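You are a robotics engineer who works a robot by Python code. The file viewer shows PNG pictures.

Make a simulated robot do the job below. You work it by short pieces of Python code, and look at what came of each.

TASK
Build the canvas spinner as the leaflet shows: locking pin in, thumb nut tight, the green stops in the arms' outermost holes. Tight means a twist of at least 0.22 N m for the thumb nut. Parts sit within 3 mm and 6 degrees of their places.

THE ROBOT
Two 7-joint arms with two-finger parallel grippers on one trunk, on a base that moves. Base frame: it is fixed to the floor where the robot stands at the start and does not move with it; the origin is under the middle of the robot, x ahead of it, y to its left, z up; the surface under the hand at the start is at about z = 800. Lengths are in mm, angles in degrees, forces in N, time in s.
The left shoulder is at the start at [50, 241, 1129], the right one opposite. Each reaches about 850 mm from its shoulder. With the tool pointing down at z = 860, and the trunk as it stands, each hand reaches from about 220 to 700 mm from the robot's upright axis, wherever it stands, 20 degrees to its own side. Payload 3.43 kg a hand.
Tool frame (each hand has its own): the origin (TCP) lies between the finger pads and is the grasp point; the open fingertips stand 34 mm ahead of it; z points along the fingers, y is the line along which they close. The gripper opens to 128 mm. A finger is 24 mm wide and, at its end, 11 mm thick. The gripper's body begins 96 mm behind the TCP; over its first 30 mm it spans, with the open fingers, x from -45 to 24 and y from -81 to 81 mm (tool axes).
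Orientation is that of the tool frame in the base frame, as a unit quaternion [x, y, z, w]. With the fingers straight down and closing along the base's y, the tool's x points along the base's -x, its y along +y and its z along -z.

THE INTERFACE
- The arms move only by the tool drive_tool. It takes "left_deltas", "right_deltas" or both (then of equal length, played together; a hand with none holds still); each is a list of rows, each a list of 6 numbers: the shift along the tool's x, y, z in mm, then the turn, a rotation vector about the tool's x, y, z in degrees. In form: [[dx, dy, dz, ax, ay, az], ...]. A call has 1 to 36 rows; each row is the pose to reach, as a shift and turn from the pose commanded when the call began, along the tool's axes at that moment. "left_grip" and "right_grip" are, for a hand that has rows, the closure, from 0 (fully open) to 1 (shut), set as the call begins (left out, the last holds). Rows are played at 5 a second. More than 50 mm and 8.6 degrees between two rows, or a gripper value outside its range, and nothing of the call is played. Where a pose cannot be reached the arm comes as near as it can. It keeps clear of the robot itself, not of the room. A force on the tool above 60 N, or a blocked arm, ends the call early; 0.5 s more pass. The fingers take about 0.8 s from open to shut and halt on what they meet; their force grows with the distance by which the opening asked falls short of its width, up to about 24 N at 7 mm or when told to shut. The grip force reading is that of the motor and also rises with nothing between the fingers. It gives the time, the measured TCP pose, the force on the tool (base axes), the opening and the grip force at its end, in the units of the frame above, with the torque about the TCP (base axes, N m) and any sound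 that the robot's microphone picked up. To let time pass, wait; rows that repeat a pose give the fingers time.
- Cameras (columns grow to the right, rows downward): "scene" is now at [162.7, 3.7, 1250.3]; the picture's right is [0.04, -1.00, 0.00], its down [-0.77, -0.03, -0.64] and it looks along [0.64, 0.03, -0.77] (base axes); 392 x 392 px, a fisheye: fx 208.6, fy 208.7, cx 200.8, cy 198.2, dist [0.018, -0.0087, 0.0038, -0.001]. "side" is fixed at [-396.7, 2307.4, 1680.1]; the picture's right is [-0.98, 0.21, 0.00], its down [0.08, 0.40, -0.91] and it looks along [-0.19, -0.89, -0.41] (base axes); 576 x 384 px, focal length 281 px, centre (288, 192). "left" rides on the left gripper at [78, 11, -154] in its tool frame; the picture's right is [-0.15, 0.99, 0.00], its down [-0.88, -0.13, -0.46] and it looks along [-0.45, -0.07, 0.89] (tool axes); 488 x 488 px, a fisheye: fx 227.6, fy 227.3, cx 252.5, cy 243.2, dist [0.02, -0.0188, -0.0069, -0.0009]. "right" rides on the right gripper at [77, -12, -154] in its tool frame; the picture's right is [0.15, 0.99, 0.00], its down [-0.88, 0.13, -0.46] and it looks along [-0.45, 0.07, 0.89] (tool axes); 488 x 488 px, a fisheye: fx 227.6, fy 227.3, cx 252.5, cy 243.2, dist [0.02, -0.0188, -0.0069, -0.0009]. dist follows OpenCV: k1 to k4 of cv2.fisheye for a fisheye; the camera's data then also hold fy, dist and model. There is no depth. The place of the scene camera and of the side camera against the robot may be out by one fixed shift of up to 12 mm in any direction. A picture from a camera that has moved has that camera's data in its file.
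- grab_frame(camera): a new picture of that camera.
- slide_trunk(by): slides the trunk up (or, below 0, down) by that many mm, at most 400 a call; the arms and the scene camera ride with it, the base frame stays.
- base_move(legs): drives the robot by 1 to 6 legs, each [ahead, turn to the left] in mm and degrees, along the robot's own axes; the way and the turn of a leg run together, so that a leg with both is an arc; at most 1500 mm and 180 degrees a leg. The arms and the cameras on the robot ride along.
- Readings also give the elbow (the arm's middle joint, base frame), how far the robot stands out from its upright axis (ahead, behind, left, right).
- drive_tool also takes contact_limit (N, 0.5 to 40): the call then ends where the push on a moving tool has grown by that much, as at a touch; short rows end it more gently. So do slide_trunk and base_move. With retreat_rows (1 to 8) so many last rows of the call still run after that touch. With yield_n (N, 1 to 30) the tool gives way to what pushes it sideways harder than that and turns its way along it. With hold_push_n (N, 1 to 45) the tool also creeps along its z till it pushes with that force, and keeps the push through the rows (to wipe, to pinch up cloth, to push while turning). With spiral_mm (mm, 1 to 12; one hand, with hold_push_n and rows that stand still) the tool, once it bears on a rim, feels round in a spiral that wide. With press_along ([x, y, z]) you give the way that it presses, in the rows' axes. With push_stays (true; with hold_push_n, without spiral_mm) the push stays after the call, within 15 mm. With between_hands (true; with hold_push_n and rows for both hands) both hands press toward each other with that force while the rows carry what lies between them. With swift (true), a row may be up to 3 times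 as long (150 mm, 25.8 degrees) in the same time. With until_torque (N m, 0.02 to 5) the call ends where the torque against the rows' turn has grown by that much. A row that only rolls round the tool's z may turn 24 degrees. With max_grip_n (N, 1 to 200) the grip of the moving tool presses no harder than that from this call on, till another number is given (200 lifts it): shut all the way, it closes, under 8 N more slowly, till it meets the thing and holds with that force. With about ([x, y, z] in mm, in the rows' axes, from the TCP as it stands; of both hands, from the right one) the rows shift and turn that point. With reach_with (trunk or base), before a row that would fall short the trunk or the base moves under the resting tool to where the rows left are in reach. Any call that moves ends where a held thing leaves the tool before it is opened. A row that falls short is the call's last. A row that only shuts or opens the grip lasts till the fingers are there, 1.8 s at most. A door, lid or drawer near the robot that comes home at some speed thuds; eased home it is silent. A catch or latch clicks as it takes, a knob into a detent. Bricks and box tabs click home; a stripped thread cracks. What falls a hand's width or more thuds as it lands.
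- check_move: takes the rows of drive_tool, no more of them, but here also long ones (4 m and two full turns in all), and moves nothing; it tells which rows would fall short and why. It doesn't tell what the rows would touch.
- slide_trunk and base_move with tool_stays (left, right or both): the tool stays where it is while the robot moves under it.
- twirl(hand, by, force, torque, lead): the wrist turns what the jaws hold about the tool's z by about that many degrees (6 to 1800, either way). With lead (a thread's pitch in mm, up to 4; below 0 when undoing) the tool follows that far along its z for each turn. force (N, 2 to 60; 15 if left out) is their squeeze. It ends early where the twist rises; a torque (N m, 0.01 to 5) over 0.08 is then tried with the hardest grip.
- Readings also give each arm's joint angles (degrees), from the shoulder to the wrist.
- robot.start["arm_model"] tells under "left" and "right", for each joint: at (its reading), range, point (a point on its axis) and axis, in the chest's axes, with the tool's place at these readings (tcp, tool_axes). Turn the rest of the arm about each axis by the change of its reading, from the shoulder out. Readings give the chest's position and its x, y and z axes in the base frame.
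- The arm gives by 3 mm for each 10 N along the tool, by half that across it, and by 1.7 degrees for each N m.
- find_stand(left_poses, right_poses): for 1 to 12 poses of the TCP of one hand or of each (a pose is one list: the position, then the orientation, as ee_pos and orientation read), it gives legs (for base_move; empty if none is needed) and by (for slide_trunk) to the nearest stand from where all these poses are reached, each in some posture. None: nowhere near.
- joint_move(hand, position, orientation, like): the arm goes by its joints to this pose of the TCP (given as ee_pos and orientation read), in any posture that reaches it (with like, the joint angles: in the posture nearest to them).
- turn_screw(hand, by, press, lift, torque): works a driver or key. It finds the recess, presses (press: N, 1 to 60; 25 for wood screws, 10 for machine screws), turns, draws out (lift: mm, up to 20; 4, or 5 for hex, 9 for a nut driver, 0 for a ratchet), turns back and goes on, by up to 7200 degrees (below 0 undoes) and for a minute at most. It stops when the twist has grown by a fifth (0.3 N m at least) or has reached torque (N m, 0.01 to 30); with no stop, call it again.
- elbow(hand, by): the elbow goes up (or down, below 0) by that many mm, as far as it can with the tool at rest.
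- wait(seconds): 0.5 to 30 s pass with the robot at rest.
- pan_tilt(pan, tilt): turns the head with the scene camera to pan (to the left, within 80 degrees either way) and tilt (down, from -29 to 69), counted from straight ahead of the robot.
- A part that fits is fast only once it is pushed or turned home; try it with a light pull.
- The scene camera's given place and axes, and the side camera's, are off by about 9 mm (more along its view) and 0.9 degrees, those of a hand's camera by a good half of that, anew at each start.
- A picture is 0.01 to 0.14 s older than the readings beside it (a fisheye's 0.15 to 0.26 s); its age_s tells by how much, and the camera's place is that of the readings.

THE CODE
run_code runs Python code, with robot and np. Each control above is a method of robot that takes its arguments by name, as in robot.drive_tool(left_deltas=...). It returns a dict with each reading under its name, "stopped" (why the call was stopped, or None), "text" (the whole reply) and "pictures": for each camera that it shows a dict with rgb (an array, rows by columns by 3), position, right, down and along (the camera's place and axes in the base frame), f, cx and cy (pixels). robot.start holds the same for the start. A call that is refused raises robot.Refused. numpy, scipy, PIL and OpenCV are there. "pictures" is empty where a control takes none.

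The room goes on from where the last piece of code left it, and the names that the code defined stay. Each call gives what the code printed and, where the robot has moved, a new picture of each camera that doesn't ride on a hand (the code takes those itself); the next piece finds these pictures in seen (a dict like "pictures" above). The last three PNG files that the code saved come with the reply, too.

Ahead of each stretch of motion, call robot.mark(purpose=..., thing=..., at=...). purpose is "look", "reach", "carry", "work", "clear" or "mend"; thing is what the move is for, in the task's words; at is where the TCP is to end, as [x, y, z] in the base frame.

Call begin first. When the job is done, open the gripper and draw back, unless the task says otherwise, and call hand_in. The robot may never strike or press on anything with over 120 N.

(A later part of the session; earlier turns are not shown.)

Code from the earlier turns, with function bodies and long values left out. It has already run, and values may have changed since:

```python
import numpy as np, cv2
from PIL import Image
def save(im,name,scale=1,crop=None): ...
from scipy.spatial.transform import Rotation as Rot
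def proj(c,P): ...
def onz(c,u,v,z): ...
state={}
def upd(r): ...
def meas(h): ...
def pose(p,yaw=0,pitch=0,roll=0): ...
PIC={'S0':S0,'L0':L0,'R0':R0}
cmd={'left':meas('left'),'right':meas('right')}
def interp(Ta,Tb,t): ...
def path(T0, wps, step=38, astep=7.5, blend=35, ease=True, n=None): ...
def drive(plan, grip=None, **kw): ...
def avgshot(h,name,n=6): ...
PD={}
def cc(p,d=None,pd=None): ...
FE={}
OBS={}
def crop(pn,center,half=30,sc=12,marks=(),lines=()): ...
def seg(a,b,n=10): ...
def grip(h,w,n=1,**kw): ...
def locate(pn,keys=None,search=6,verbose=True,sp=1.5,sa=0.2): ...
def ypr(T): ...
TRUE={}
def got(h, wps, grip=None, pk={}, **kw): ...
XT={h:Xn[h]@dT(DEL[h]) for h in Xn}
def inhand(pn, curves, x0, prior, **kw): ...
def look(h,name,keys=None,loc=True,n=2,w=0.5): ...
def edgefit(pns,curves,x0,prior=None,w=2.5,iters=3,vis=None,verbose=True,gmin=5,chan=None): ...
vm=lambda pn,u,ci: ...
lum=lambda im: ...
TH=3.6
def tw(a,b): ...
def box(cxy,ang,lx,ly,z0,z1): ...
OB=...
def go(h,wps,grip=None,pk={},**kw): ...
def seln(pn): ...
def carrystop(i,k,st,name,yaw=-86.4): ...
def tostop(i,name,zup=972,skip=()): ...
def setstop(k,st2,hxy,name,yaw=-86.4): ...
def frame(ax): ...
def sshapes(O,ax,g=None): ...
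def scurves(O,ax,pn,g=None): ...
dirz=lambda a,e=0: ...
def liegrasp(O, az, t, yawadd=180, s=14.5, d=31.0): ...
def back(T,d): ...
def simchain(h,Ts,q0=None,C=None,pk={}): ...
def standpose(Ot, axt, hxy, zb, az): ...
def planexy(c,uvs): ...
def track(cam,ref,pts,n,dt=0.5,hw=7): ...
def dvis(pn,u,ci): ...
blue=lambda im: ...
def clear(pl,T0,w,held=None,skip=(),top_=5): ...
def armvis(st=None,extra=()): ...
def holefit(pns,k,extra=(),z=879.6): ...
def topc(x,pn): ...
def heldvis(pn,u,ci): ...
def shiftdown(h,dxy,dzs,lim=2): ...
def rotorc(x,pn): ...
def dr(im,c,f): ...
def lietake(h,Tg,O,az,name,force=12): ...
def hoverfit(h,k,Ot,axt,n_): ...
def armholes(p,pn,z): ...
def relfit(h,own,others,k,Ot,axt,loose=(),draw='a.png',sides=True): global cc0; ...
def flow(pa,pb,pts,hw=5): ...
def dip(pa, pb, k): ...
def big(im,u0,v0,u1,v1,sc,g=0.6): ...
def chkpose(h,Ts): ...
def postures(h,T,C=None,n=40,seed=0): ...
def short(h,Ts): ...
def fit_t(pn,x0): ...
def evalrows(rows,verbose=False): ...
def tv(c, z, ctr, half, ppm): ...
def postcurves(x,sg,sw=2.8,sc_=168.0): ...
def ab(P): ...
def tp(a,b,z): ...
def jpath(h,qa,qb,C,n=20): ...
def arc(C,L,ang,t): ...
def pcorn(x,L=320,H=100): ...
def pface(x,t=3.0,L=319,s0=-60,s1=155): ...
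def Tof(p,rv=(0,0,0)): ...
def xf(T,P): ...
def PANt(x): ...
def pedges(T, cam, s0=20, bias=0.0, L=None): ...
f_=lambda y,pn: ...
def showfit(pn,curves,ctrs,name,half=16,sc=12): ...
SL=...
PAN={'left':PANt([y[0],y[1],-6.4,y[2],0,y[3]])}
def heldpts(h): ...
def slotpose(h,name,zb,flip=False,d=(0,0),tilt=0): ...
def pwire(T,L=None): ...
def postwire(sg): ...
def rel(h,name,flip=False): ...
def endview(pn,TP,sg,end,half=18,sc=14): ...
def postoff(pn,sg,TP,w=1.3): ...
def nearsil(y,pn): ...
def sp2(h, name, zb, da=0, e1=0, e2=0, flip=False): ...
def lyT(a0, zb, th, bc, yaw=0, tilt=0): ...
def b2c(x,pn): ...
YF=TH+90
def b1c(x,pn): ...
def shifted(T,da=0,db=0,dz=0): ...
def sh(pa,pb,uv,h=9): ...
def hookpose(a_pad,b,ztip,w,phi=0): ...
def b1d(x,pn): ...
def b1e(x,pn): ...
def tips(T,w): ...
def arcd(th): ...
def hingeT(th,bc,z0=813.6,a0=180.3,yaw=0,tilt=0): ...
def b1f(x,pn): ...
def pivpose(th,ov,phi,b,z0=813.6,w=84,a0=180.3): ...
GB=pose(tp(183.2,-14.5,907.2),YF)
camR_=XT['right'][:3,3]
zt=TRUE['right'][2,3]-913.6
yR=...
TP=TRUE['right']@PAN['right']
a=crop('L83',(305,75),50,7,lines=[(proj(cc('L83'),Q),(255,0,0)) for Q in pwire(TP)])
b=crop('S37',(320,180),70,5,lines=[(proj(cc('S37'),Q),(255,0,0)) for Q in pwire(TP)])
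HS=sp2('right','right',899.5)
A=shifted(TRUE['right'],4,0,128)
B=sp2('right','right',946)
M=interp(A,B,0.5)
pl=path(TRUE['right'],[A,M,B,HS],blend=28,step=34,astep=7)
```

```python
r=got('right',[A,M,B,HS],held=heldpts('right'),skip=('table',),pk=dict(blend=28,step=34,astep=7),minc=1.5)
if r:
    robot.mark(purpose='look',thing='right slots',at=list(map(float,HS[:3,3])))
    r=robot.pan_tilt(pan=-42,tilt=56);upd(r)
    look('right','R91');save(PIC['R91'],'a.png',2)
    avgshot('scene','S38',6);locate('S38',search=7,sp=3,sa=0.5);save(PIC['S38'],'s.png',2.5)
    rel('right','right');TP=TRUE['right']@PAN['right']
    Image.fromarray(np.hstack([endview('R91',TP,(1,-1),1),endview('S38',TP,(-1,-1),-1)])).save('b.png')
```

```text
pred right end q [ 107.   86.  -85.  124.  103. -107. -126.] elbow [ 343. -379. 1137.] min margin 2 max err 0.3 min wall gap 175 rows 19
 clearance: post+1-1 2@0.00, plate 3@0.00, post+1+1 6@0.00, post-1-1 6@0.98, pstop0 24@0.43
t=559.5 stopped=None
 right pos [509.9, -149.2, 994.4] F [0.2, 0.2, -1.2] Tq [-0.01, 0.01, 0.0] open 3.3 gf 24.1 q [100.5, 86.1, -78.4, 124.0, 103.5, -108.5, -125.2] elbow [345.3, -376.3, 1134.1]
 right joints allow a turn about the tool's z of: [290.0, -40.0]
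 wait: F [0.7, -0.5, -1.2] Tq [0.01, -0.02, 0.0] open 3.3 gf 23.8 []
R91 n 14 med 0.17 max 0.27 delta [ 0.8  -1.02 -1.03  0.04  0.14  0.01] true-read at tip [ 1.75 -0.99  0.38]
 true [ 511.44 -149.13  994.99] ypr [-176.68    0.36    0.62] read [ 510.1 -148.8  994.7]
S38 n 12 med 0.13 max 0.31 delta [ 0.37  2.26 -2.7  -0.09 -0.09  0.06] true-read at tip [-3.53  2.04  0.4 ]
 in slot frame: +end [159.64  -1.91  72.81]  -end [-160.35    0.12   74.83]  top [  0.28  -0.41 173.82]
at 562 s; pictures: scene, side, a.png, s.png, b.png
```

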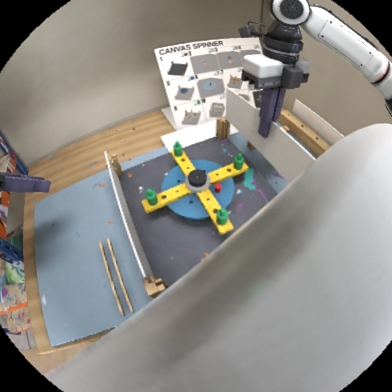

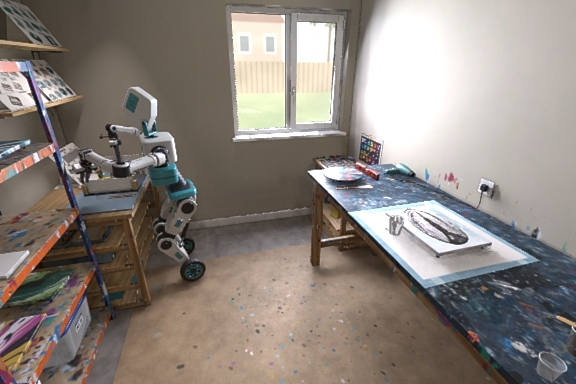

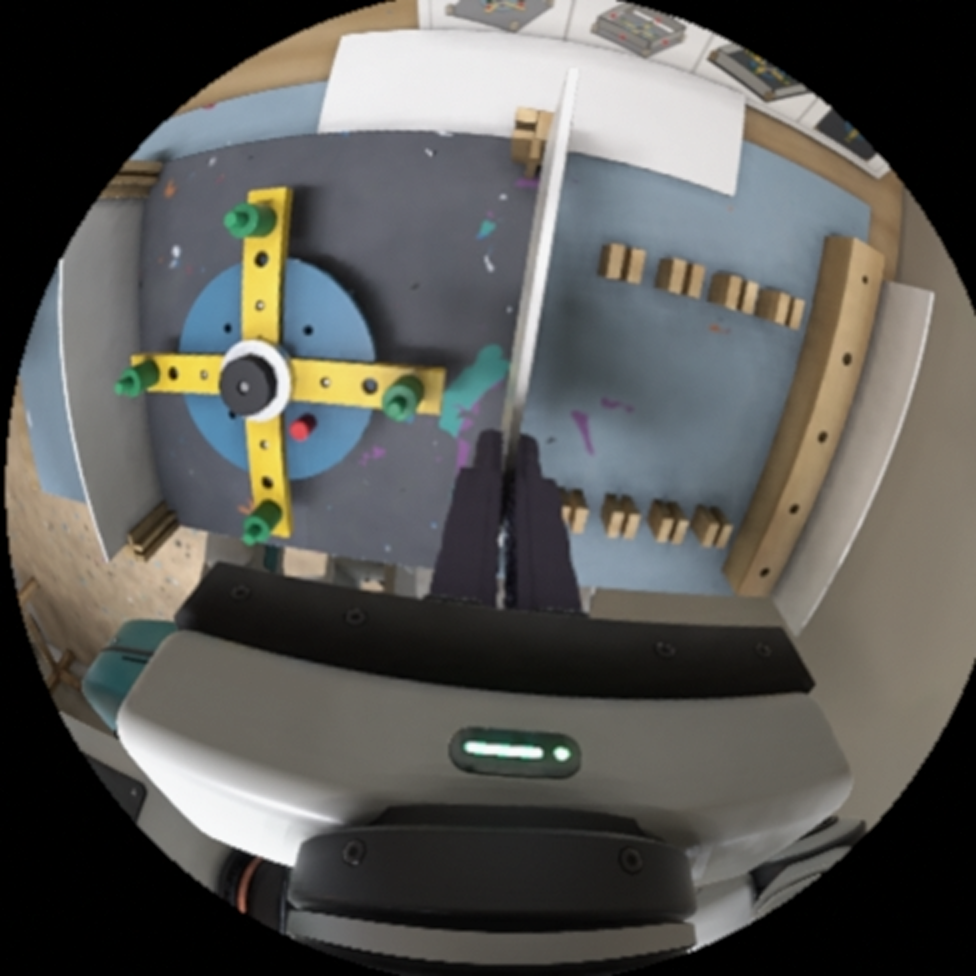

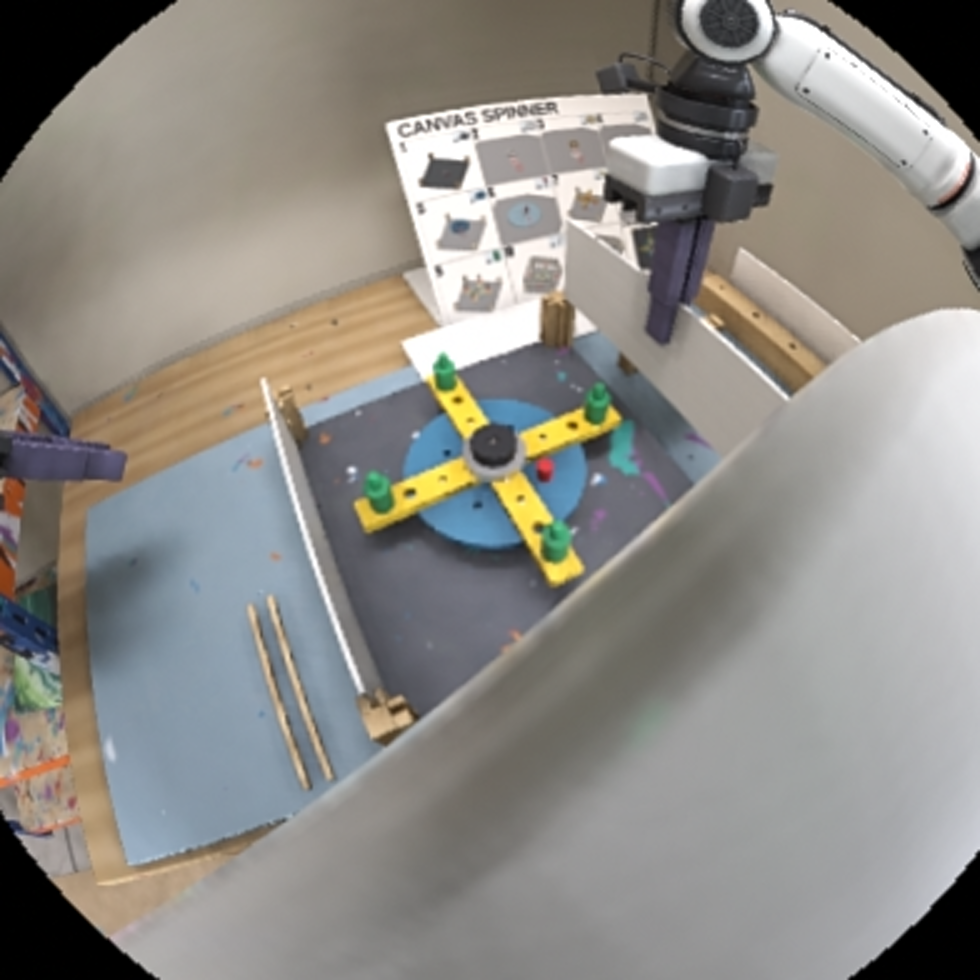

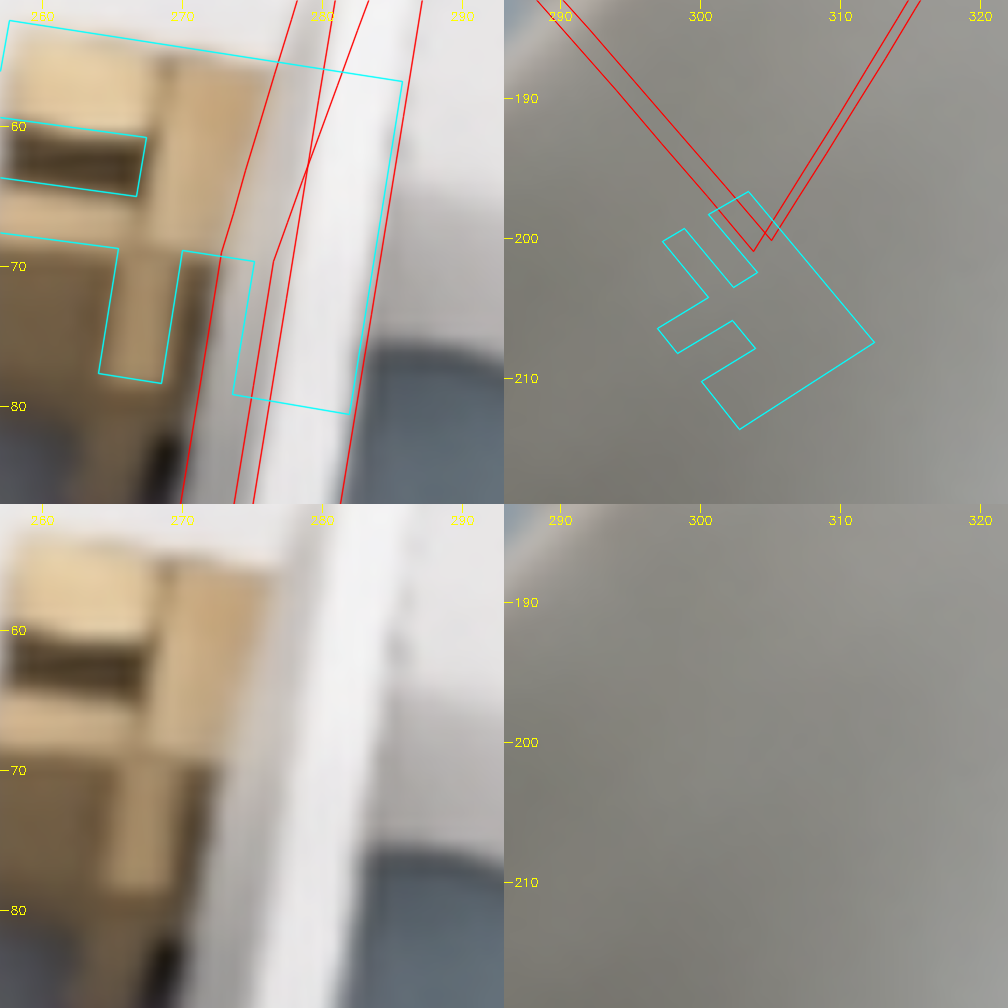

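```python
print({k:FE[k]['P'].round(0).tolist() for k in FE if not FE[k].get('dead') and k[0] in 'pma'})
def resid(pn):
    c=cc(pn);o=[]
    for (k,p),uv in OBS.items():
        if p==pn: P=FE[k]['P'];d=ab(onz(c,uv[0],uv[1],P[2]))-ab(P);o.append('%s(%.1f,%.1f)'%(k,*d))
    print(pn,' '.join(o))
for pn in('R91','S37','S35','L83','L76','R88'): resid(pn)
o1=postoff('R91',(1,-1),TP)
y2=inhand('R91',lambda y,pn:pedges(PANt([y[0],y[1],zt,y[2],0,y[3]]),camR_,bias=y[4])[:3],yR,np.array([3,1,1,1,0.15]),w=1.5,chan=lum,gmin=2)
```

```text
{'p0': [584.0, 143.0, 827.0], 'p1': [604.0, 66.0, 827.0], 'p2': [644.0, 161.0, 827.0], 'p3': [664.0, 117.0, 827.0], 'p4': [530.0, 98.0, 827.0], 'p5': [426.0, 5.0, 827.0], 'p6': [437.0, -22.0, 827.0], 'p7': [475.0, -78.0, 827.0], 'p8': [359.0, 64.0, 827.0], 'p9': [621.0, -114.0, 827.0], 'p10': [596.0, -120.0, 827.0], 'p11': [567.0, -140.0, 827.0], 'p12': [453.0, 61.0, 827.0], 'p13': [346.0, -76.0, 827.0], 'p14': [511.0, 87.0, 827.0], 'p15': [437.0, -57.0, 827.0], 'p16': [645.0, -120.0, 827.0], 'p17': [526.0, -135.0, 827.0], 'p18': [483.0, -112.0, 827.0], 'p19': [561.0, -26.0, 827.0], 'p20': [549.0, 35.0, 827.0], 'm0': [469.0, -196.0, 810.0], 'm1': [714.0, -57.0, 810.0], 'm2': [531.0, 245.0, 810.0], 'm3': [593.0, -303.0, 810.0], 'm4': [483.0, -220.0, 810.0], 'm5': [509.0, -240.0, 810.0], 'm6': [296.0, 234.0, 810.0], 'p60': [401.0, 27.0, 827.0], 'p61': [670.0, -63.0, 827.0], 'p62': [515.0, 187.0, 827.0], 'p63': [383.0, 128.0, 827.0], 'p64': [571.0, -72.0, 827.0], 'p65': [454.0, -105.0, 827.0], 'p66': [559.0, 187.0, 827.0], 'p67': [469.0, 59.0, 827.0], 'p68': [580.0, 21.0, 827.0], 'p69': [507.0, -31.0, 827.0], 'p70': [443.0, 32.0, 827.0], 'p71': [562.0, -11.0, 827.0], 'p72': [436.0, 46.0, 827.0], 'p73': [477.0, 114.0, 827.0], 'p74': [483.0, 135.0, 827.0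], 'p75': [399.0, 151.0, 827.0], 'p76': [447.0, 7.0, 827.0], 'p77': [344.0, 23.0, 827.0], 'p78': [416.0, 138.0, 827.0], 'p79': [524.0, 78.0, 827.0], 'p80': [485.0, 67.0, 827.0], 'p81': [566.0, 32.0, 827.0], 'p82': [552.0, 64.0, 828.0], 'p83': [409.0, -52.0, 827.0], 'p84': [433.0, 72.0, 828.0], 'p85': [365.0, 20.0, 827.0], 'p86': [500.0, 138.0, 827.0], 'p87': [392.0, 8.0, 828.0], 'p88': [409.0, -84.0, 827.0], 'p89': [378.0, -19.0, 828.0], 'p90': [504.0, -87.0, 827.0], 'p91': [580.0, 161.0, 827.0], 'p92': [664.0, 79.0, 827.0], 'p93': [654.0, 138.0, 827.0], 'p94': [571.0, 111.0, 827.0], 'p95': [571.0, 126.0, 827.0], 'p96': [649.0, 104.0, 827.0], 'p97': [582.0, 179.0, 828.0], 'p98': [588.0, 50.0, 827.0], 'p99': [534.0, 184.0, 828.0], 'p100': [379.0, -114.0, 827.0], 'p101': [418.0, -141.0, 827.0], 'p102': [420.0, -126.0, 827.0]}
R91 p0(-0.2,0.1) p2(-0.1,0.2) p3(0.4,-0.1) p9(-0.2,-0.2) p10(-0.3,-0.1) p16(0.0,0.1) m3(0.2,-0.4) m4(0.3,0.2) m5(0.2,0.2) p61(-0.0,-0.0) p64(-0.3,0.2) p65(0.3,0.1) p83(-0.2,0.2) p92(0.0,-0.1)
S37 p0(-0.1,0.3) p1(0.3,0.3) p2(-0.1,0.0) p3(-0.1,0.2) p7(-0.1,-0.3) p8(0.0,-0.1) p9(0.2,0.2) p10(0.1,0.2) p13(-0.2,0.3) p16(0.1,-0.2) p18(-0.3,0.2) m0(1.1,-0.7) m2(0.1,-0.2) m4(-0.6,-0.5) m5(0.6,-0.2) p63(0.5,0.5) p77(-0.0,-0.6) p78(0.0,-0.7) p100(-0.3,0.6) p101(-0.3,-0.1) p102(-0.6,0.3)
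S35 p0(0.2,0.0) p1(0.7,0.4) p3(-0.8,0.0) p7(-0.3,-0.2) p8(-0.0,-0.1) p9(0.4,-0.3) p10(0.2,-0.1) p13(-0.1,0.3) p16(-0.2,0.3) p18(-0.3,0.2) m0(1.0,-0.7) m2(0.0,-0.2) m4(-0.7,-0.5) m5(0.5,0.5) p63(0.4,0.5) p77(-0.0,-0.7) p100(-0.2,0.1) p101(-0.3,-0.1) p102(-0.3,0.1)
L83 p1(0.2,-0.1) p8(-0.5,-0.3) p9(-0.4,0.1) p10(0.1,0.3) p16(0.2,0.5) m2(0.3,-0.0) p102(-0.2,-0.3)
L76 p1(0.1,-0.0) p8(-0.4,-0.3) p10(-0.1,0.5) m2(0.2,0.0) p102(0.1,-0.1)
R88 p2(0.1,0.2) p8(-0.1,-0.3) p9(-0.3,0.1) p10(-0.1,-0.0) p11(0.0,-0.0) p13(0.1,-0.5) p17(-0.2,0.1) p61(0.1,0.3) p64(-0.2,-0.0) p92(-0.0,-0.0) p93(0.2,0.1) p96(0.4,-0.3)
 post (1, -1) in R91 seen off by [-0.55 -0.41]
fit [ 1.58  0.27  0.3  -0.08 -0.12] n 110 med res 0.11 px
at 562 s; pictures: none, as the robot has not moved
```

```python
robot.mark(purpose='carry',thing='first recovered white panel',at=list(map(float,sp2('right','right',827.5)[:3,3])))
cmd['right']=TRUE['right'].copy()
r=drive({'right':[sp2('right','right',z,-0.3,-0.41,0) for z in(899,897)]})
look('right','R92');rel('right','right');TP=TRUE['right']@PAN['right'];o1=postoff('R92',(1,-1),TP);resid('R92')
Image.fromarray(endview('R92',TP,(1,-1),1)).save('b.png')
```

```text
t=562.2 stopped=None
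 right pos [509.9, -148.5, 989.9] F [-0.4, -0.3, -1.4] Tq [-0.01, 0.01, 0.0] open 3.3 gf 24.0 q [100.1, 86.8, -78.5, 125.0, 102.8, -107.2, -125.6] elbow [343.0, -378.9, 1132.1]
 right joints allow a turn about the tool's z of: [290.0, -40.0]
 wait: F [-0.2, 0.5, -1.3] Tq [0.0, -0.03, 0.0] open 3.3 gf 23.6 []
R92 n 11 med 0.13 max 0.41 delta [ 1.18 -0.86 -0.38  0.11  0.21  0.  ] true-read at tip [ 1.7  -1.63 -0.2 ]
 true [ 510.47 -148.2   990.89] ypr [-176.21   -0.44    0.5 ] read [ 509.8 -148.6  990.1]
 in slot frame: +end [160.04   0.6   70.97]  -end [-159.95   -0.01   68.53]  top [ -0.72   0.59 169.75]
 post (1, -1) in R92 seen off by [-0.4  -0.11]
R92 p0(-0.2,-0.1) p2(0.0,0.0) p3(0.4,-0.1) p9(-0.0,-0.2) p10(0.0,0.1) m4(0.3,0.1) m5(0.3,0.2) p61(0.0,0.0) p64(-0.2,0.1) p65(-0.7,0.1) p92(0.0,-0.0)
at 563 s; pictures: scene, side, b.png
```

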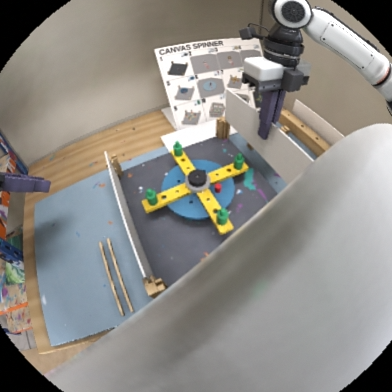

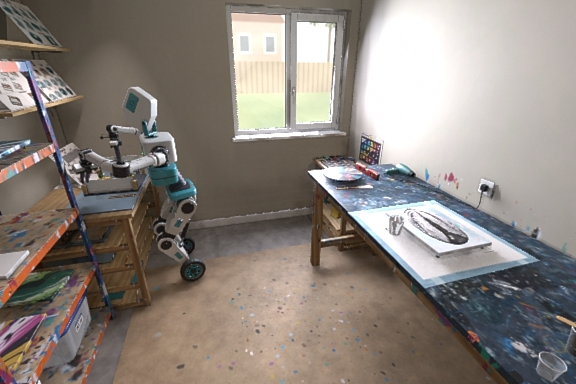

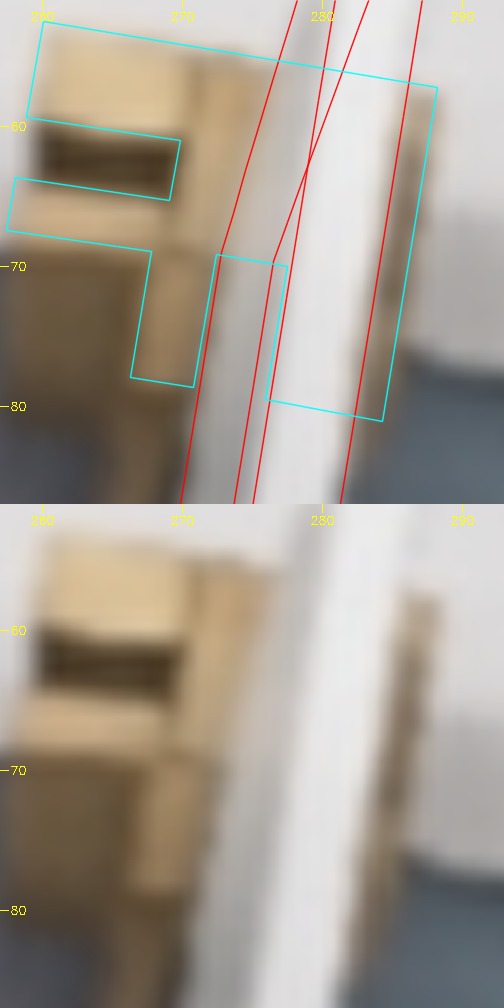

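```python
print(ypr(PIC['R91']['T0']),ypr(PIC['R92']['T0']))
cmd['right']=TRUE['right'].copy()
def sp3(h,name,zb,da,e1,e2,tilt=0,roll=0,flip=False):
    S=SL[name]@Tof([0,0,0],(0,0,180 if flip else 0))@Tof([da,(e1+e2)/2,zb-827.5],(0,0,np.degrees((e1-e2)/320)))@Tof([0,0,0],(roll,tilt,0));return S@np.linalg.inv(PAN[h])
D=rel('right','right');rv=Rot.from_matrix(D[:3,:3]).as_rotvec(degrees=True);print(rv)
pl=[sp3('right','right',z,-0.25,0.0,-0.1,rv[1]*f,rv[0]) for z,f in((896.7,1),(895.5,1),(894,1),(892,0.9),(889.5,0.7),(887,0.5))]
r=drive({'right':pl},contact_limit=2.0)
look('right','R93');rel('right','right');TP=TRUE['right']@PAN['right'];o1=postoff('R93',(1,-1),TP)
y2=inhand('R93',lambda y,pn:pedges(PANt([y[0],y[1],zt,y[2],0,y[3]]),camR_,bias=y[4])[:3],yR,np.array([3,1,1,1,0.15]),w=1.5,chan=lum,gmin=2)
Image.fromarray(np.hstack([endview('R93',TP,(1,-1),1),np.vstack([crop('R91',(287,36),18,14),crop('R93',(287,36),18,14)])])).save('b.png')
```

```text
[-176.79    0.36    0.45] [-176.22   -0.22    0.24]
 in slot frame: +end [160.04   0.6   70.97]  -end [-159.95   -0.01   68.53]  top [ -0.72   0.59 169.75]
[-0.17 -0.44  0.11]
t=564.3 stopped=None
 right pos [508.7, -148.7, 978.4] F [-0.5, -0.3, -1.6] Tq [-0.01, -0.02, -0.04] open 3.3 gf 24.3 q [98.7, 87.4, -79.4, 125.4, 101.9, -105.5, -125.9] elbow [336.8, -380.8, 1130.5]
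 right joints allow a turn about the tool's z of: [290.0, -40.0]
 wait: F [-0.3, -0.3, -0.1] Tq [-0.02, 0.01, -0.02] open 3.3 gf 24.2 []
R93 n 11 med 0.14 max 0.42 delta [ 0.36 -0.4  -1.07  0.    0.15  0.05] true-read at tip [ 1.02 -0.73  0.77]
 true [ 509.89 -148.29  979.67] ypr [-176.32    0.09    0.25] read [ 508.6 -148.7  978.5]
 in slot frame: +end [158.61   0.65  58.26]  -end [-161.39    0.65   58.76]  top [ -1.24   0.51 158.51]
 post (1, -1) in R93 seen off by [-0.44 -0.31]
fit [ 1.54  0.23  0.29  0.03 -0.12] n 109 med res 0.08 px
at 565 s; pictures: scene, side, b.png
```

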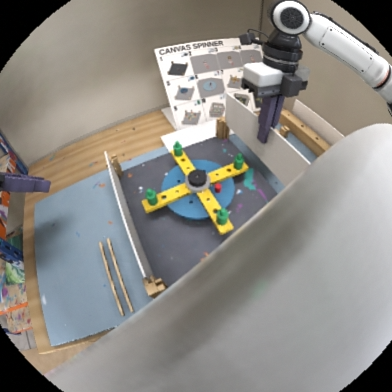

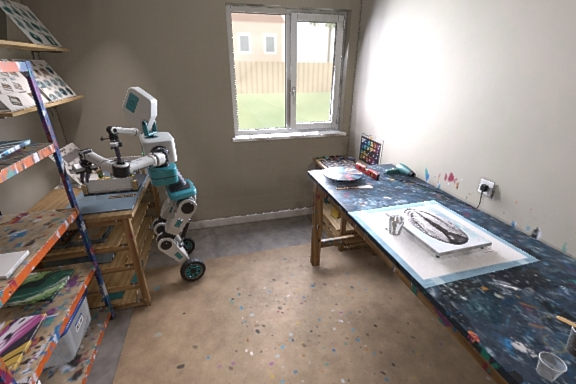

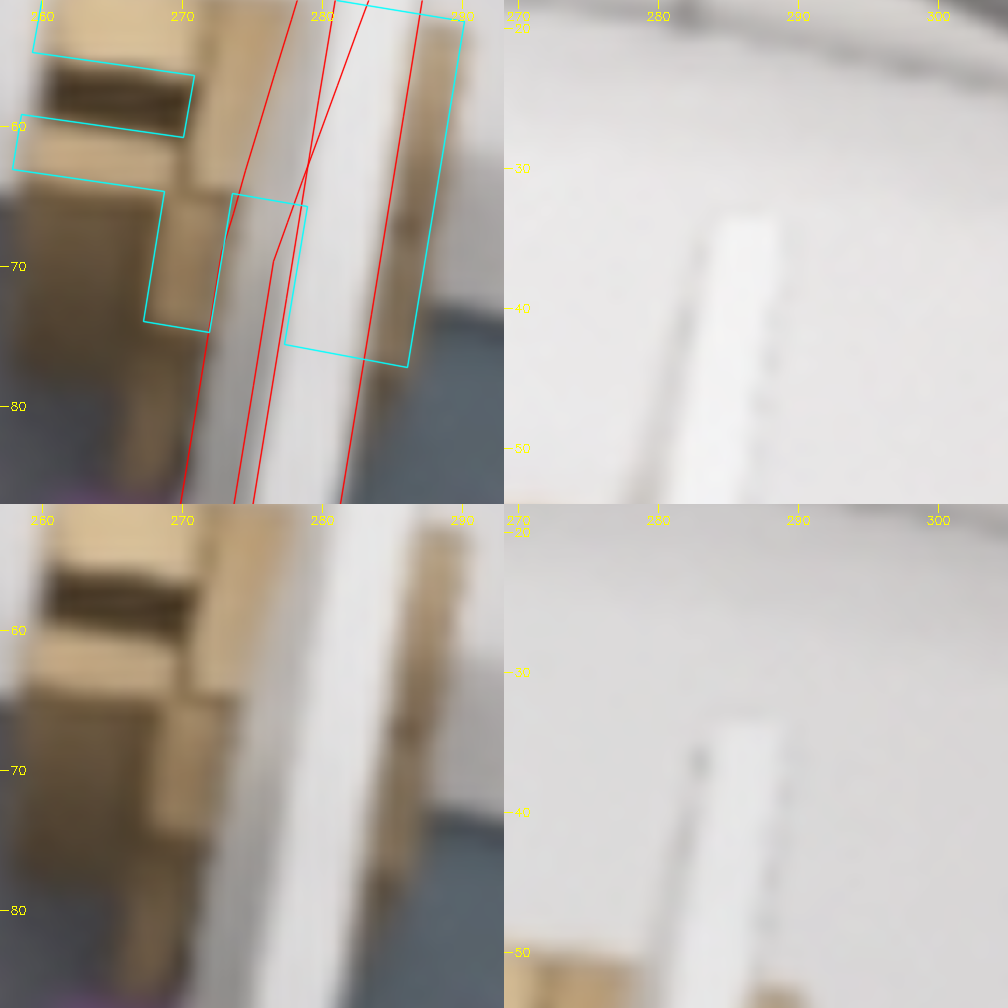

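```python
cmd['right']=TRUE['right'].copy()
pl=[sp3('right','right',z,-0.4,0.0,0.1) for z in(881,871,861,851,842,834,830.5,828.5,827,825.5,824.5)]
r=drive({'right':pl},contact_limit=4.0)
look('right','R94');rel('right','right');TP=TRUE['right']@PAN['right']
y2=inhand('R94',lambda y,pn:pedges(PANt([y[0],y[1],zt,y[2],0,y[3]]),camR_,bias=y[4])[:3],yR,np.array([3,1,1,1,0.15]),w=1.5,chan=lum,gmin=2)
save(PIC['R94'],'a.png',2)
```

```text
[right off target by 2.2 mm 0.2 deg]
t=568.4 stopped=stopped in row 11 (right hand): the force on the tool changed by as much as was asked; the commanded pose now lies on the row's line, as far along as the tool got
 right pos [510.2, -148.4, 920.3] F [-0.7, 0.4, 0.3] Tq [0.0, -0.19, 0.0] open 3.3 gf 23.9 q [91.3, 89.9, -83.9, 128.1, 94.5, -95.8, -127.1] elbow [329.1, -386.7, 1123.1]
 right joints allow a turn about the tool's z of: [300.0, -40.0]
 stopped in row 11 (right hand): the force on the tool changed by as much as was asked; the commanded pose now lies on the row's line, as far along as the tool got
 wait: F [-1.4, -0.5, 0.7] Tq [0.02, -0.16, -0.01] open 3.3 gf 23.7 []
R94 n 13 med 0.17 max 0.46 delta [ 2.32 -0.48 -0.96  0.1   0.15 -0.01] true-read at tip [ 1.77 -2.54  0.5 ]
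 true [ 510.28 -148.45  921.39] ypr [-176.35   -0.23    0.2 ] read [ 510.3 -148.4  920.3]
 in slot frame: +end [159.5    0.46   0.89]  -end [-160.49    0.65   -0.41]  top [ -0.9    0.32 100.24]
fit [ 1.91  0.34  0.26  0.   -0.12] n 110 med res 0.06 px
at 569 s; pictures: scene, side, a.png
```

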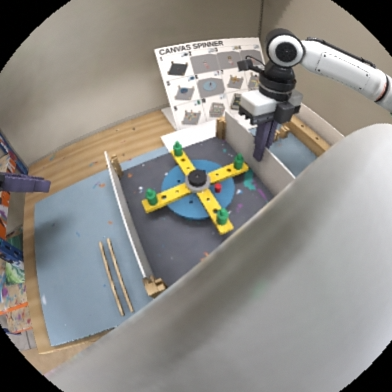

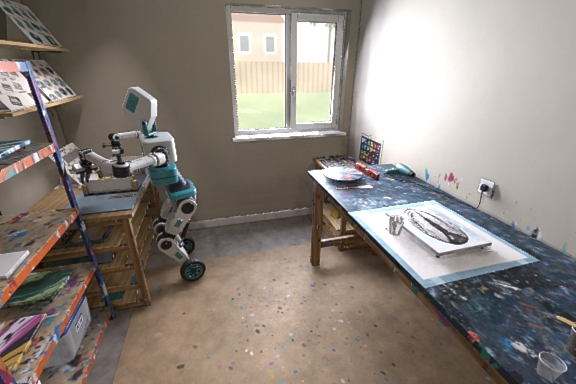

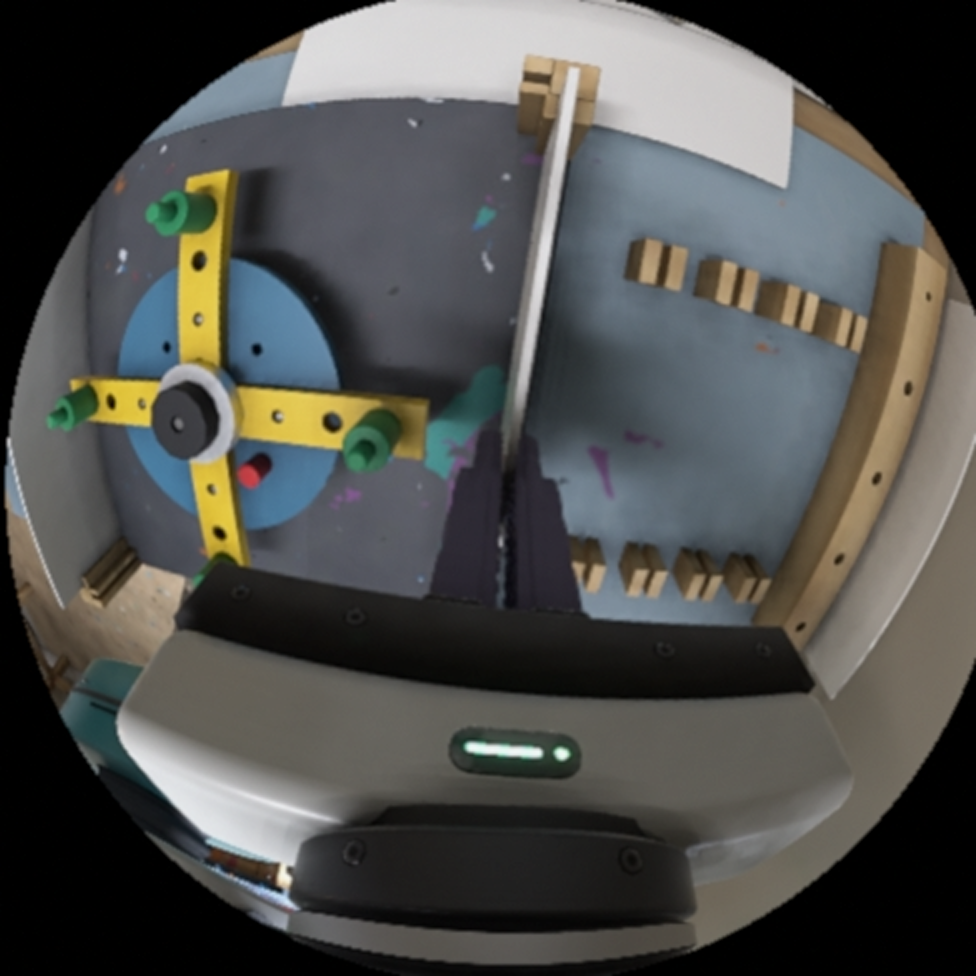

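```python
OB['slotR']=box(tw(0,-167.9),TH,320,4,827.5,927.5)
robot.mark(purpose='clear',thing='first recovered white panel',at=[510,-148,1000])
r=grip('right',18)
A=meas('right');A[2,3]+=78
D0=pose(tp(217,-160,900),YF)
W=[A,pose(tp(205,-160,995),YF+8),pose(tp(217,-160,950),YF),D0]
simchain('right',[meas('right')]+W)
robot.mark(purpose='mend',thing='second fallen white panel',at=list(map(float,tp(217,-160,850))))
r=go('right',W,grip=18,pk=dict(blend=24))
if r:
    look('right','R95');save(PIC['R95'],'a.png',2);print(ab(TRUE['right'][:3,3]))
```

```text
t=569.6 stopped=None
 right pos [510.3, -148.4, 920.3] F [0.4, -0.3, 0.1] Tq [-0.03, -0.01, -0.05] open 17.8 gf 0.0 q [91.3, 89.9, -83.9, 128.1, 94.5, -95.8, -127.1] elbow [329.1, -386.7, 1123.1]
 right joints allow a turn about the tool's z of: [300.0, -40.0]
  -> [ 510. -148.  998.] q [  99.   86.  -76.  124.  104. -109. -125.] elbow [ 345. -379. 1134.] err 0.2 margin 6
  -> [ 717. -128.  995.] q [  98.   56.  -82.   72.   90. -105.  -67.] elbow [ 467. -275. 1152.] err 0.1 margin 7
  -> [ 729. -127.  950.] q [  93.   56.  -83.   71.   89. -100.  -61.] elbow [ 470. -272. 1136.] err 0.2 margin 11
  -> [ 729. -127.  900.] q [ 88.  57. -85.  72.  88. -93. -60.] elbow [ 468. -275. 1119.] err 0.2 margin 17
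 pred right end q [ 88.  57. -85.  72.  88. -93. -60.] elbow [ 468. -275. 1119.] min margin 7 max err 0.2 min wall gap 170 rows 17
 clearance: slotR 6@0.00, post+1-1 12@0.98, armRight 22@0.00, pstop3 24@0.00, plate 40@0.98
t=573.4 stopped=None
 right pos [729.6, -124.4, 901.9] F [0.2, 0.3, 0.1] Tq [0.03, 0.03, 0.02] open 17.8 gf 0.1 q [88.8, 55.9, -84.9, 71.2, 88.0, -94.1, -60.2] elbow [467.9, -272.2, 1116.5]
 right joints allow a turn about the tool's z of: [230.0, -110.0]
 wait: F [-1.1, -0.1, 0.0] Tq [0.01, -0.05, -0.01] open 17.8 gf 0.0 []
R95 n 3 med 0.07 max 0.10 delta [-0.28 -1.32 -0.23  0.09 -0.   -0.1 ] true-read at tip [ 0.64 -1.5  -0.52]
 true [ 729.48 -125.95  901.42] ypr [93.51 -0.33  0.13] read [ 729.6 -124.4  902. ]
[ 217.66 -158.53]
at 574 s; pictures: scene, side, a.png
```

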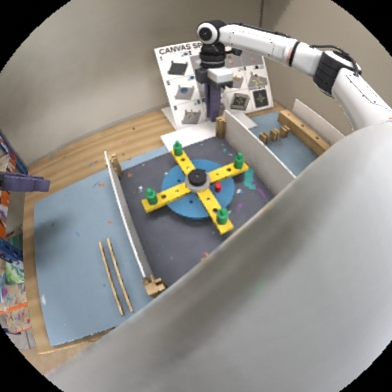

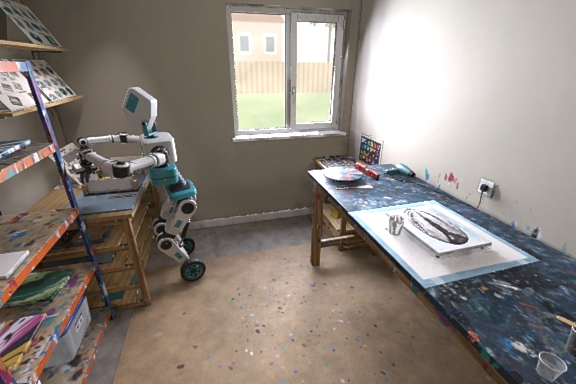

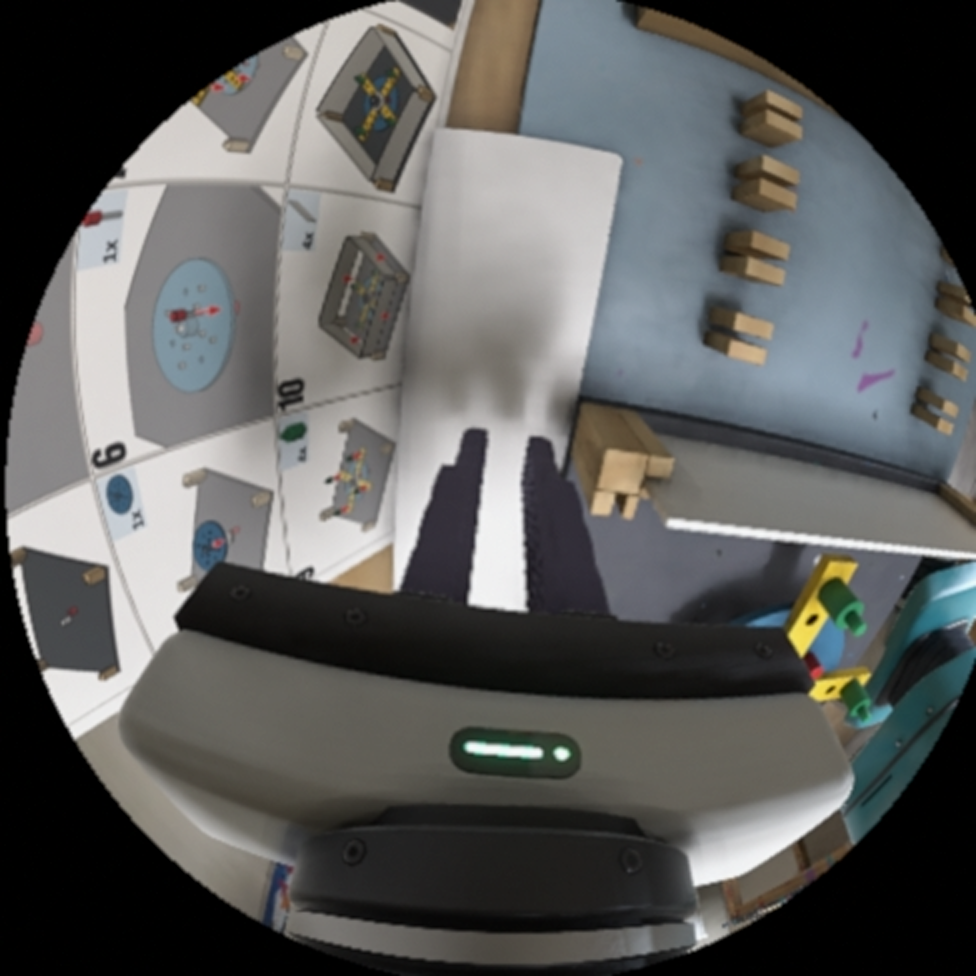

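```python
r=got('right',[pose(tp(218,-158.5,855),YF)],grip=0,skip=('table',),pk=dict(step=18))
cmd['right']=meas('right');r=drive({'right':[shifted(cmd['right'],0,0,-d) for d in(2.5,4.5,6,7.5,9)]},contact_limit=2.0)
cmd['right']=meas('right');T0=cmd['right'].copy();print(ab(T0[:3,3]))
pl=[shifted(T0,0,d) for d in(0,0,3,12,28,48,70,92,110,122,128,130)]
print(chkpose('right',pl));clear(pl,T0,0,skip=('table',))
r=drive({'right':pl},hold_push_n=5.0)
look('right','R96');avgshot('left','L84',3);PD['L84']=PD['L83'];print(ab(TRUE['right'][:3,3]))
TBx=lyT(180.3,811.6,0,ab(TRUE['right'][:3,3])[1]-1.5)
a=crop('L84',(280,85),70,5,lines=[(proj(cc('L84'),Q),(255,0,0)) for Q in pwire(TBx)])
b=crop('R96',(255,170),175,2,lines=[(proj(cc('R96'),Q),(255,0,0)) for Q in pwire(TBx)])
Image.fromarray(np.hstack([a,b])).save('a.png')
```

```text
pred right end q [ 84.  56. -86.  71.  87. -88. -60.] elbow [ 468. -273. 1102.] min margin 22 max err 0.3 min wall gap 273 rows 4
 clearance: post+1-1 10@0.00, plate 18@0.67, slotR 24@0.83, leaflet 47@0.83, forkF0 95@0.83
t=575.2 stopped=None
 right pos [729.8, -126.7, 854.9] F [0.5, -0.2, -0.1] Tq [0.02, 0.01, 0.0] open 0.1 gf 18.9 q [83.5, 56.2, -85.1, 71.1, 87.0, -88.4, -60.6] elbow [466.5, -271.4, 1104.4]
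 right joints allow a turn about the tool's z of: [230.0, -110.0]
 [right off target by 3.6 mm 0.2 deg]
t=576.6 stopped=stopped in row 5 (right hand): the force on the tool changed by as much as was asked; the commanded pose now lies on the row's line, as far along as the tool got
 right pos [729.7, -126.5, 849.5] F [-0.4, -0.1, 0.5] Tq [-0.01, -0.04, -0.01] open 0.1 gf 19.1 q [82.8, 56.2, -85.1, 71.1, 86.8, -87.8, -60.6] elbow [468.8, -273.1, 1100.9]
 right joints allow a turn about the tool's z of: [230.0, -110.0]
 stopped in row 5 (right hand): the force on the tool changed by as much as was asked; the commanded pose now lies on the row's line, as far along as the tool got
[ 217.84 -159.09]
every row is in reach
 clearance: slotR 18@0.00, post+1-1 19@0.10, plate 25@0.10, pstop0 42@0.90, leaflet 55@0.60
 [right off target by 2.2 mm 0.1 deg]
t=579.5 stopped=None
 right pos [720.9, 1.2, 849.9] F [0.9, -2.7, 5.3] Tq [-0.1, -0.01, 0.0] open 0.1 gf 18.9 q [82.3, 41.8, -83.5, 71.3, 84.1, -89.4, -46.2] elbow [502.4, -206.1, 1090.7]
 right joints allow a turn about the tool's z of: [220.0, -120.0]
 wait: F [0.9, -2.5, 6.3] Tq [-0.11, 0.03, -0.02] open 0.1 gf 18.8 []
R96 n 6 med 0.15 max 0.26 delta [ 0.08 -1.7  -0.07  0.03  0.11 -0.13] true-read at tip [-0.09 -1.69 -0.76]
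 true [720.99   1.44 849.2 ] ypr [93.48 -0.08 -0.03] read [720.9   1.3 849.9]
[217.18 -30.86]
at 580 s; pictures: scene, side, a.png
```

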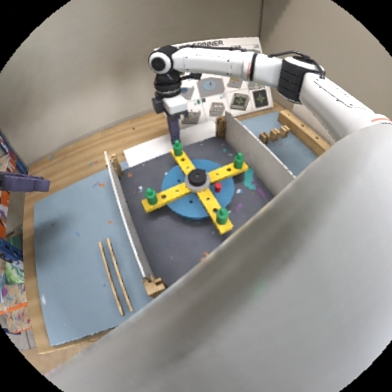

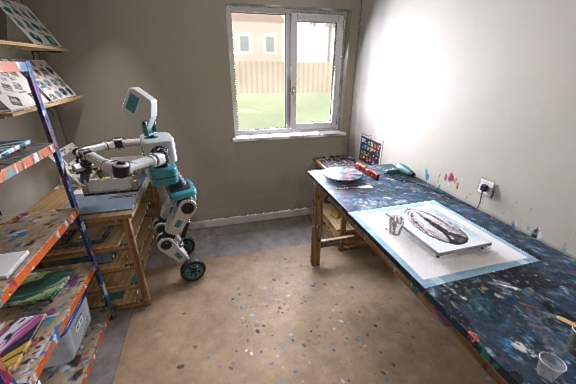

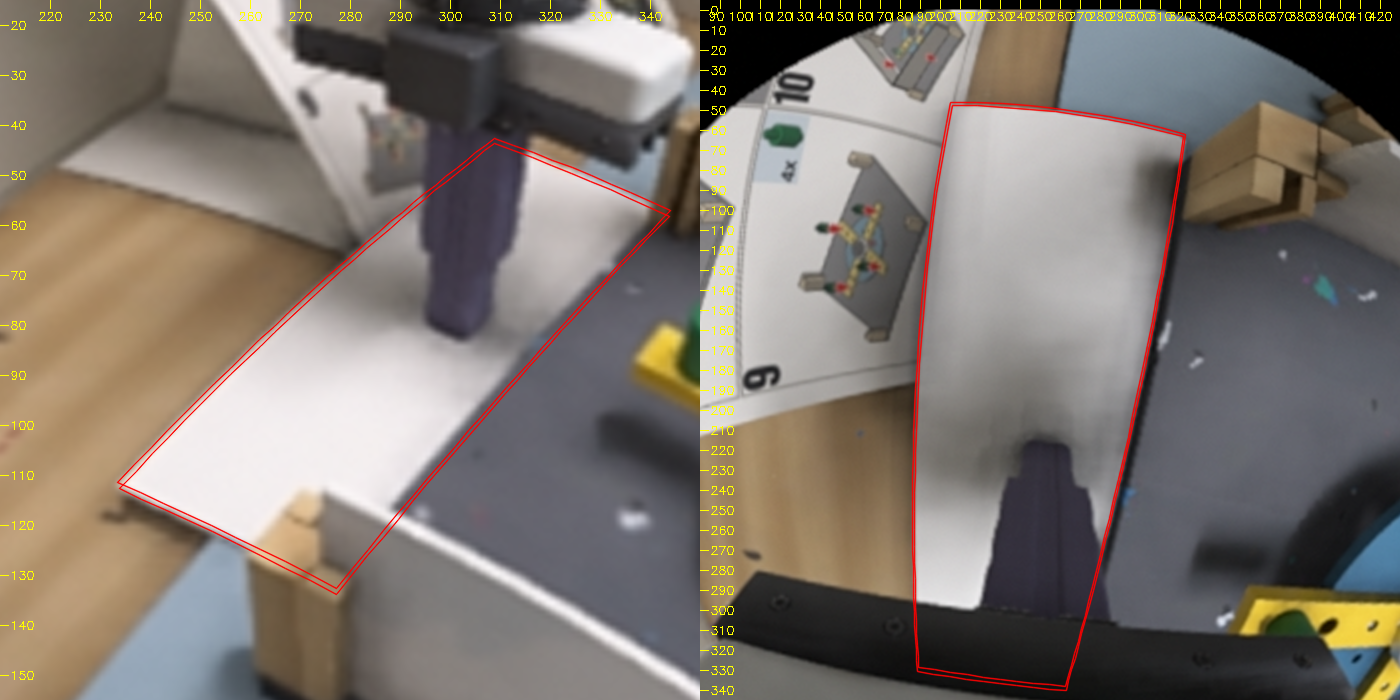

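```python
print('leaflet edge',ab(onz(cc('R96'),186,187,812)),ab(onz(cc('R96'),135,196,805)))
H1=hookpose(286,-30,823,84,8);H0=hookpose(286,-30,805,84,8)
print(chkpose('right',[H1,H0]));simchain('right',[meas('right'),H1,H0])
robot.mark(purpose='mend',thing='second fallen white panel',at=list(map(float,H0[:3,3])))
cmd['right']=meas('right');r=drive({'right':[shifted(cmd['right'],3,0,18)]})
TRUE['right']=shifted(TRUE['right'],3,0,18)
r=got('right',[shifted(H1,-8,0,3),H1],grip=84,skip=('table',),pk=dict(step=18,astep=4))
if r:
    look('right','R97');avgshot('left','L85',3);PD['L85']=PD['L83']
    def b2e(x,pn):
        T=lyT(x[0],x[3],x[4],x[1],x[2])
        if pn[0]=='R': return [xf(T,seg([-20,2,100],[100,2,100],50)),xf(T,seg([-120,2,0],[10,2,0],40)),xf(T,seg([-160,2,10],[-160,2,90],20))]
        return [xf(T,seg([70,2,100],[150,2,100],30)),xf(T,seg([160,-2,50],[160,-2,96],16))]
    x2=edgefit(['R97','L85'],b2e,[180.5,-32,0,811.6,0],np.array([3,5,1,0.5,0.5]),w=2.5,vis=vm,chan=lum,gmin=3)
    TB2=lyT(x2[0],x2[3],x2[4],x2[1],x2[2]);print(tips(TRUE['right'],state['right_opening']))
    c=cc('R97');Image.fromarray(crop('R97',(255,170),170,3,lines=[(proj(c,Q),(255,0,0)) for Q in pwire(TB2)])).save('a.png')
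```

```text
leaflet edge [282.44 -61.23] [339.7  -45.41]
every row is in reach
  -> [753.   4. 865.] q [ 85.  28. -84.  42.  88. -97. -62.] elbow [ 520. -133. 1101.] err 0.0 margin 18
  -> [753.   4. 847.] q [ 84.  28. -84.  42.  88. -95. -62.] elbow [ 519. -133. 1093.] err 0.3 margin 20
t=580.6 stopped=None
 right pos [723.7, 1.7, 864.5] F [0.3, -0.7, -0.1] Tq [-0.04, 0.01, -0.02] open 0.1 gf 18.8 q [83.7, 41.4, -82.7, 70.3, 84.7, -91.3, -46.9] elbow [504.1, -202.8, 1095.2]
 right joints allow a turn about the tool's z of: [220.0, -120.0]
 pred right end q [ 85.  29. -83.  42.  88. -97. -62.] elbow [ 520. -135. 1100.] min margin 18 max err 0.3 min wall gap 351 rows 4
 clearance: plate 5@0.00, leaflet 21@0.75, armFar 36@0.00, pstop0 50@0.00, disc 84@0.00
t=581.7 stopped=None
 right pos [751.6, 7.0, 864.8] F [0.1, 0.1, -0.1] Tq [-0.01, 0.04, -0.02] open 84.2 gf 0.0 q [85.0, 28.3, -82.6, 42.2, 87.7, -97.2, -62.0] elbow [521.0, -131.3, 1097.6]
 right joints allow a turn about the tool's z of: [230.0, -110.0]
 wait: F [-0.1, 0.1, -0.2] Tq [0.0, -0.01, 0.04] open 84.2 gf 0.1 []
R97 n 6 med 0.13 max 0.17 delta [-1.36 -1.19  0.37  0.02  0.04 -0.12] true-read at tip [ 1.26 -0.66 -1.08]
 true [752.68   6.17 862.88] ypr [94.    0.39  8.1 ] read [751.8   6.9 864.8]
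fit [179.65 -30.95   0.1  810.94   0.48] n 154 med res 0.06 px
[[285.6 -27.6 820.8]
 [202.3 -28.2 832.7]
 [191.4 -28.3 834.2]]
at 582 s; pictures: scene, side, a.png
```

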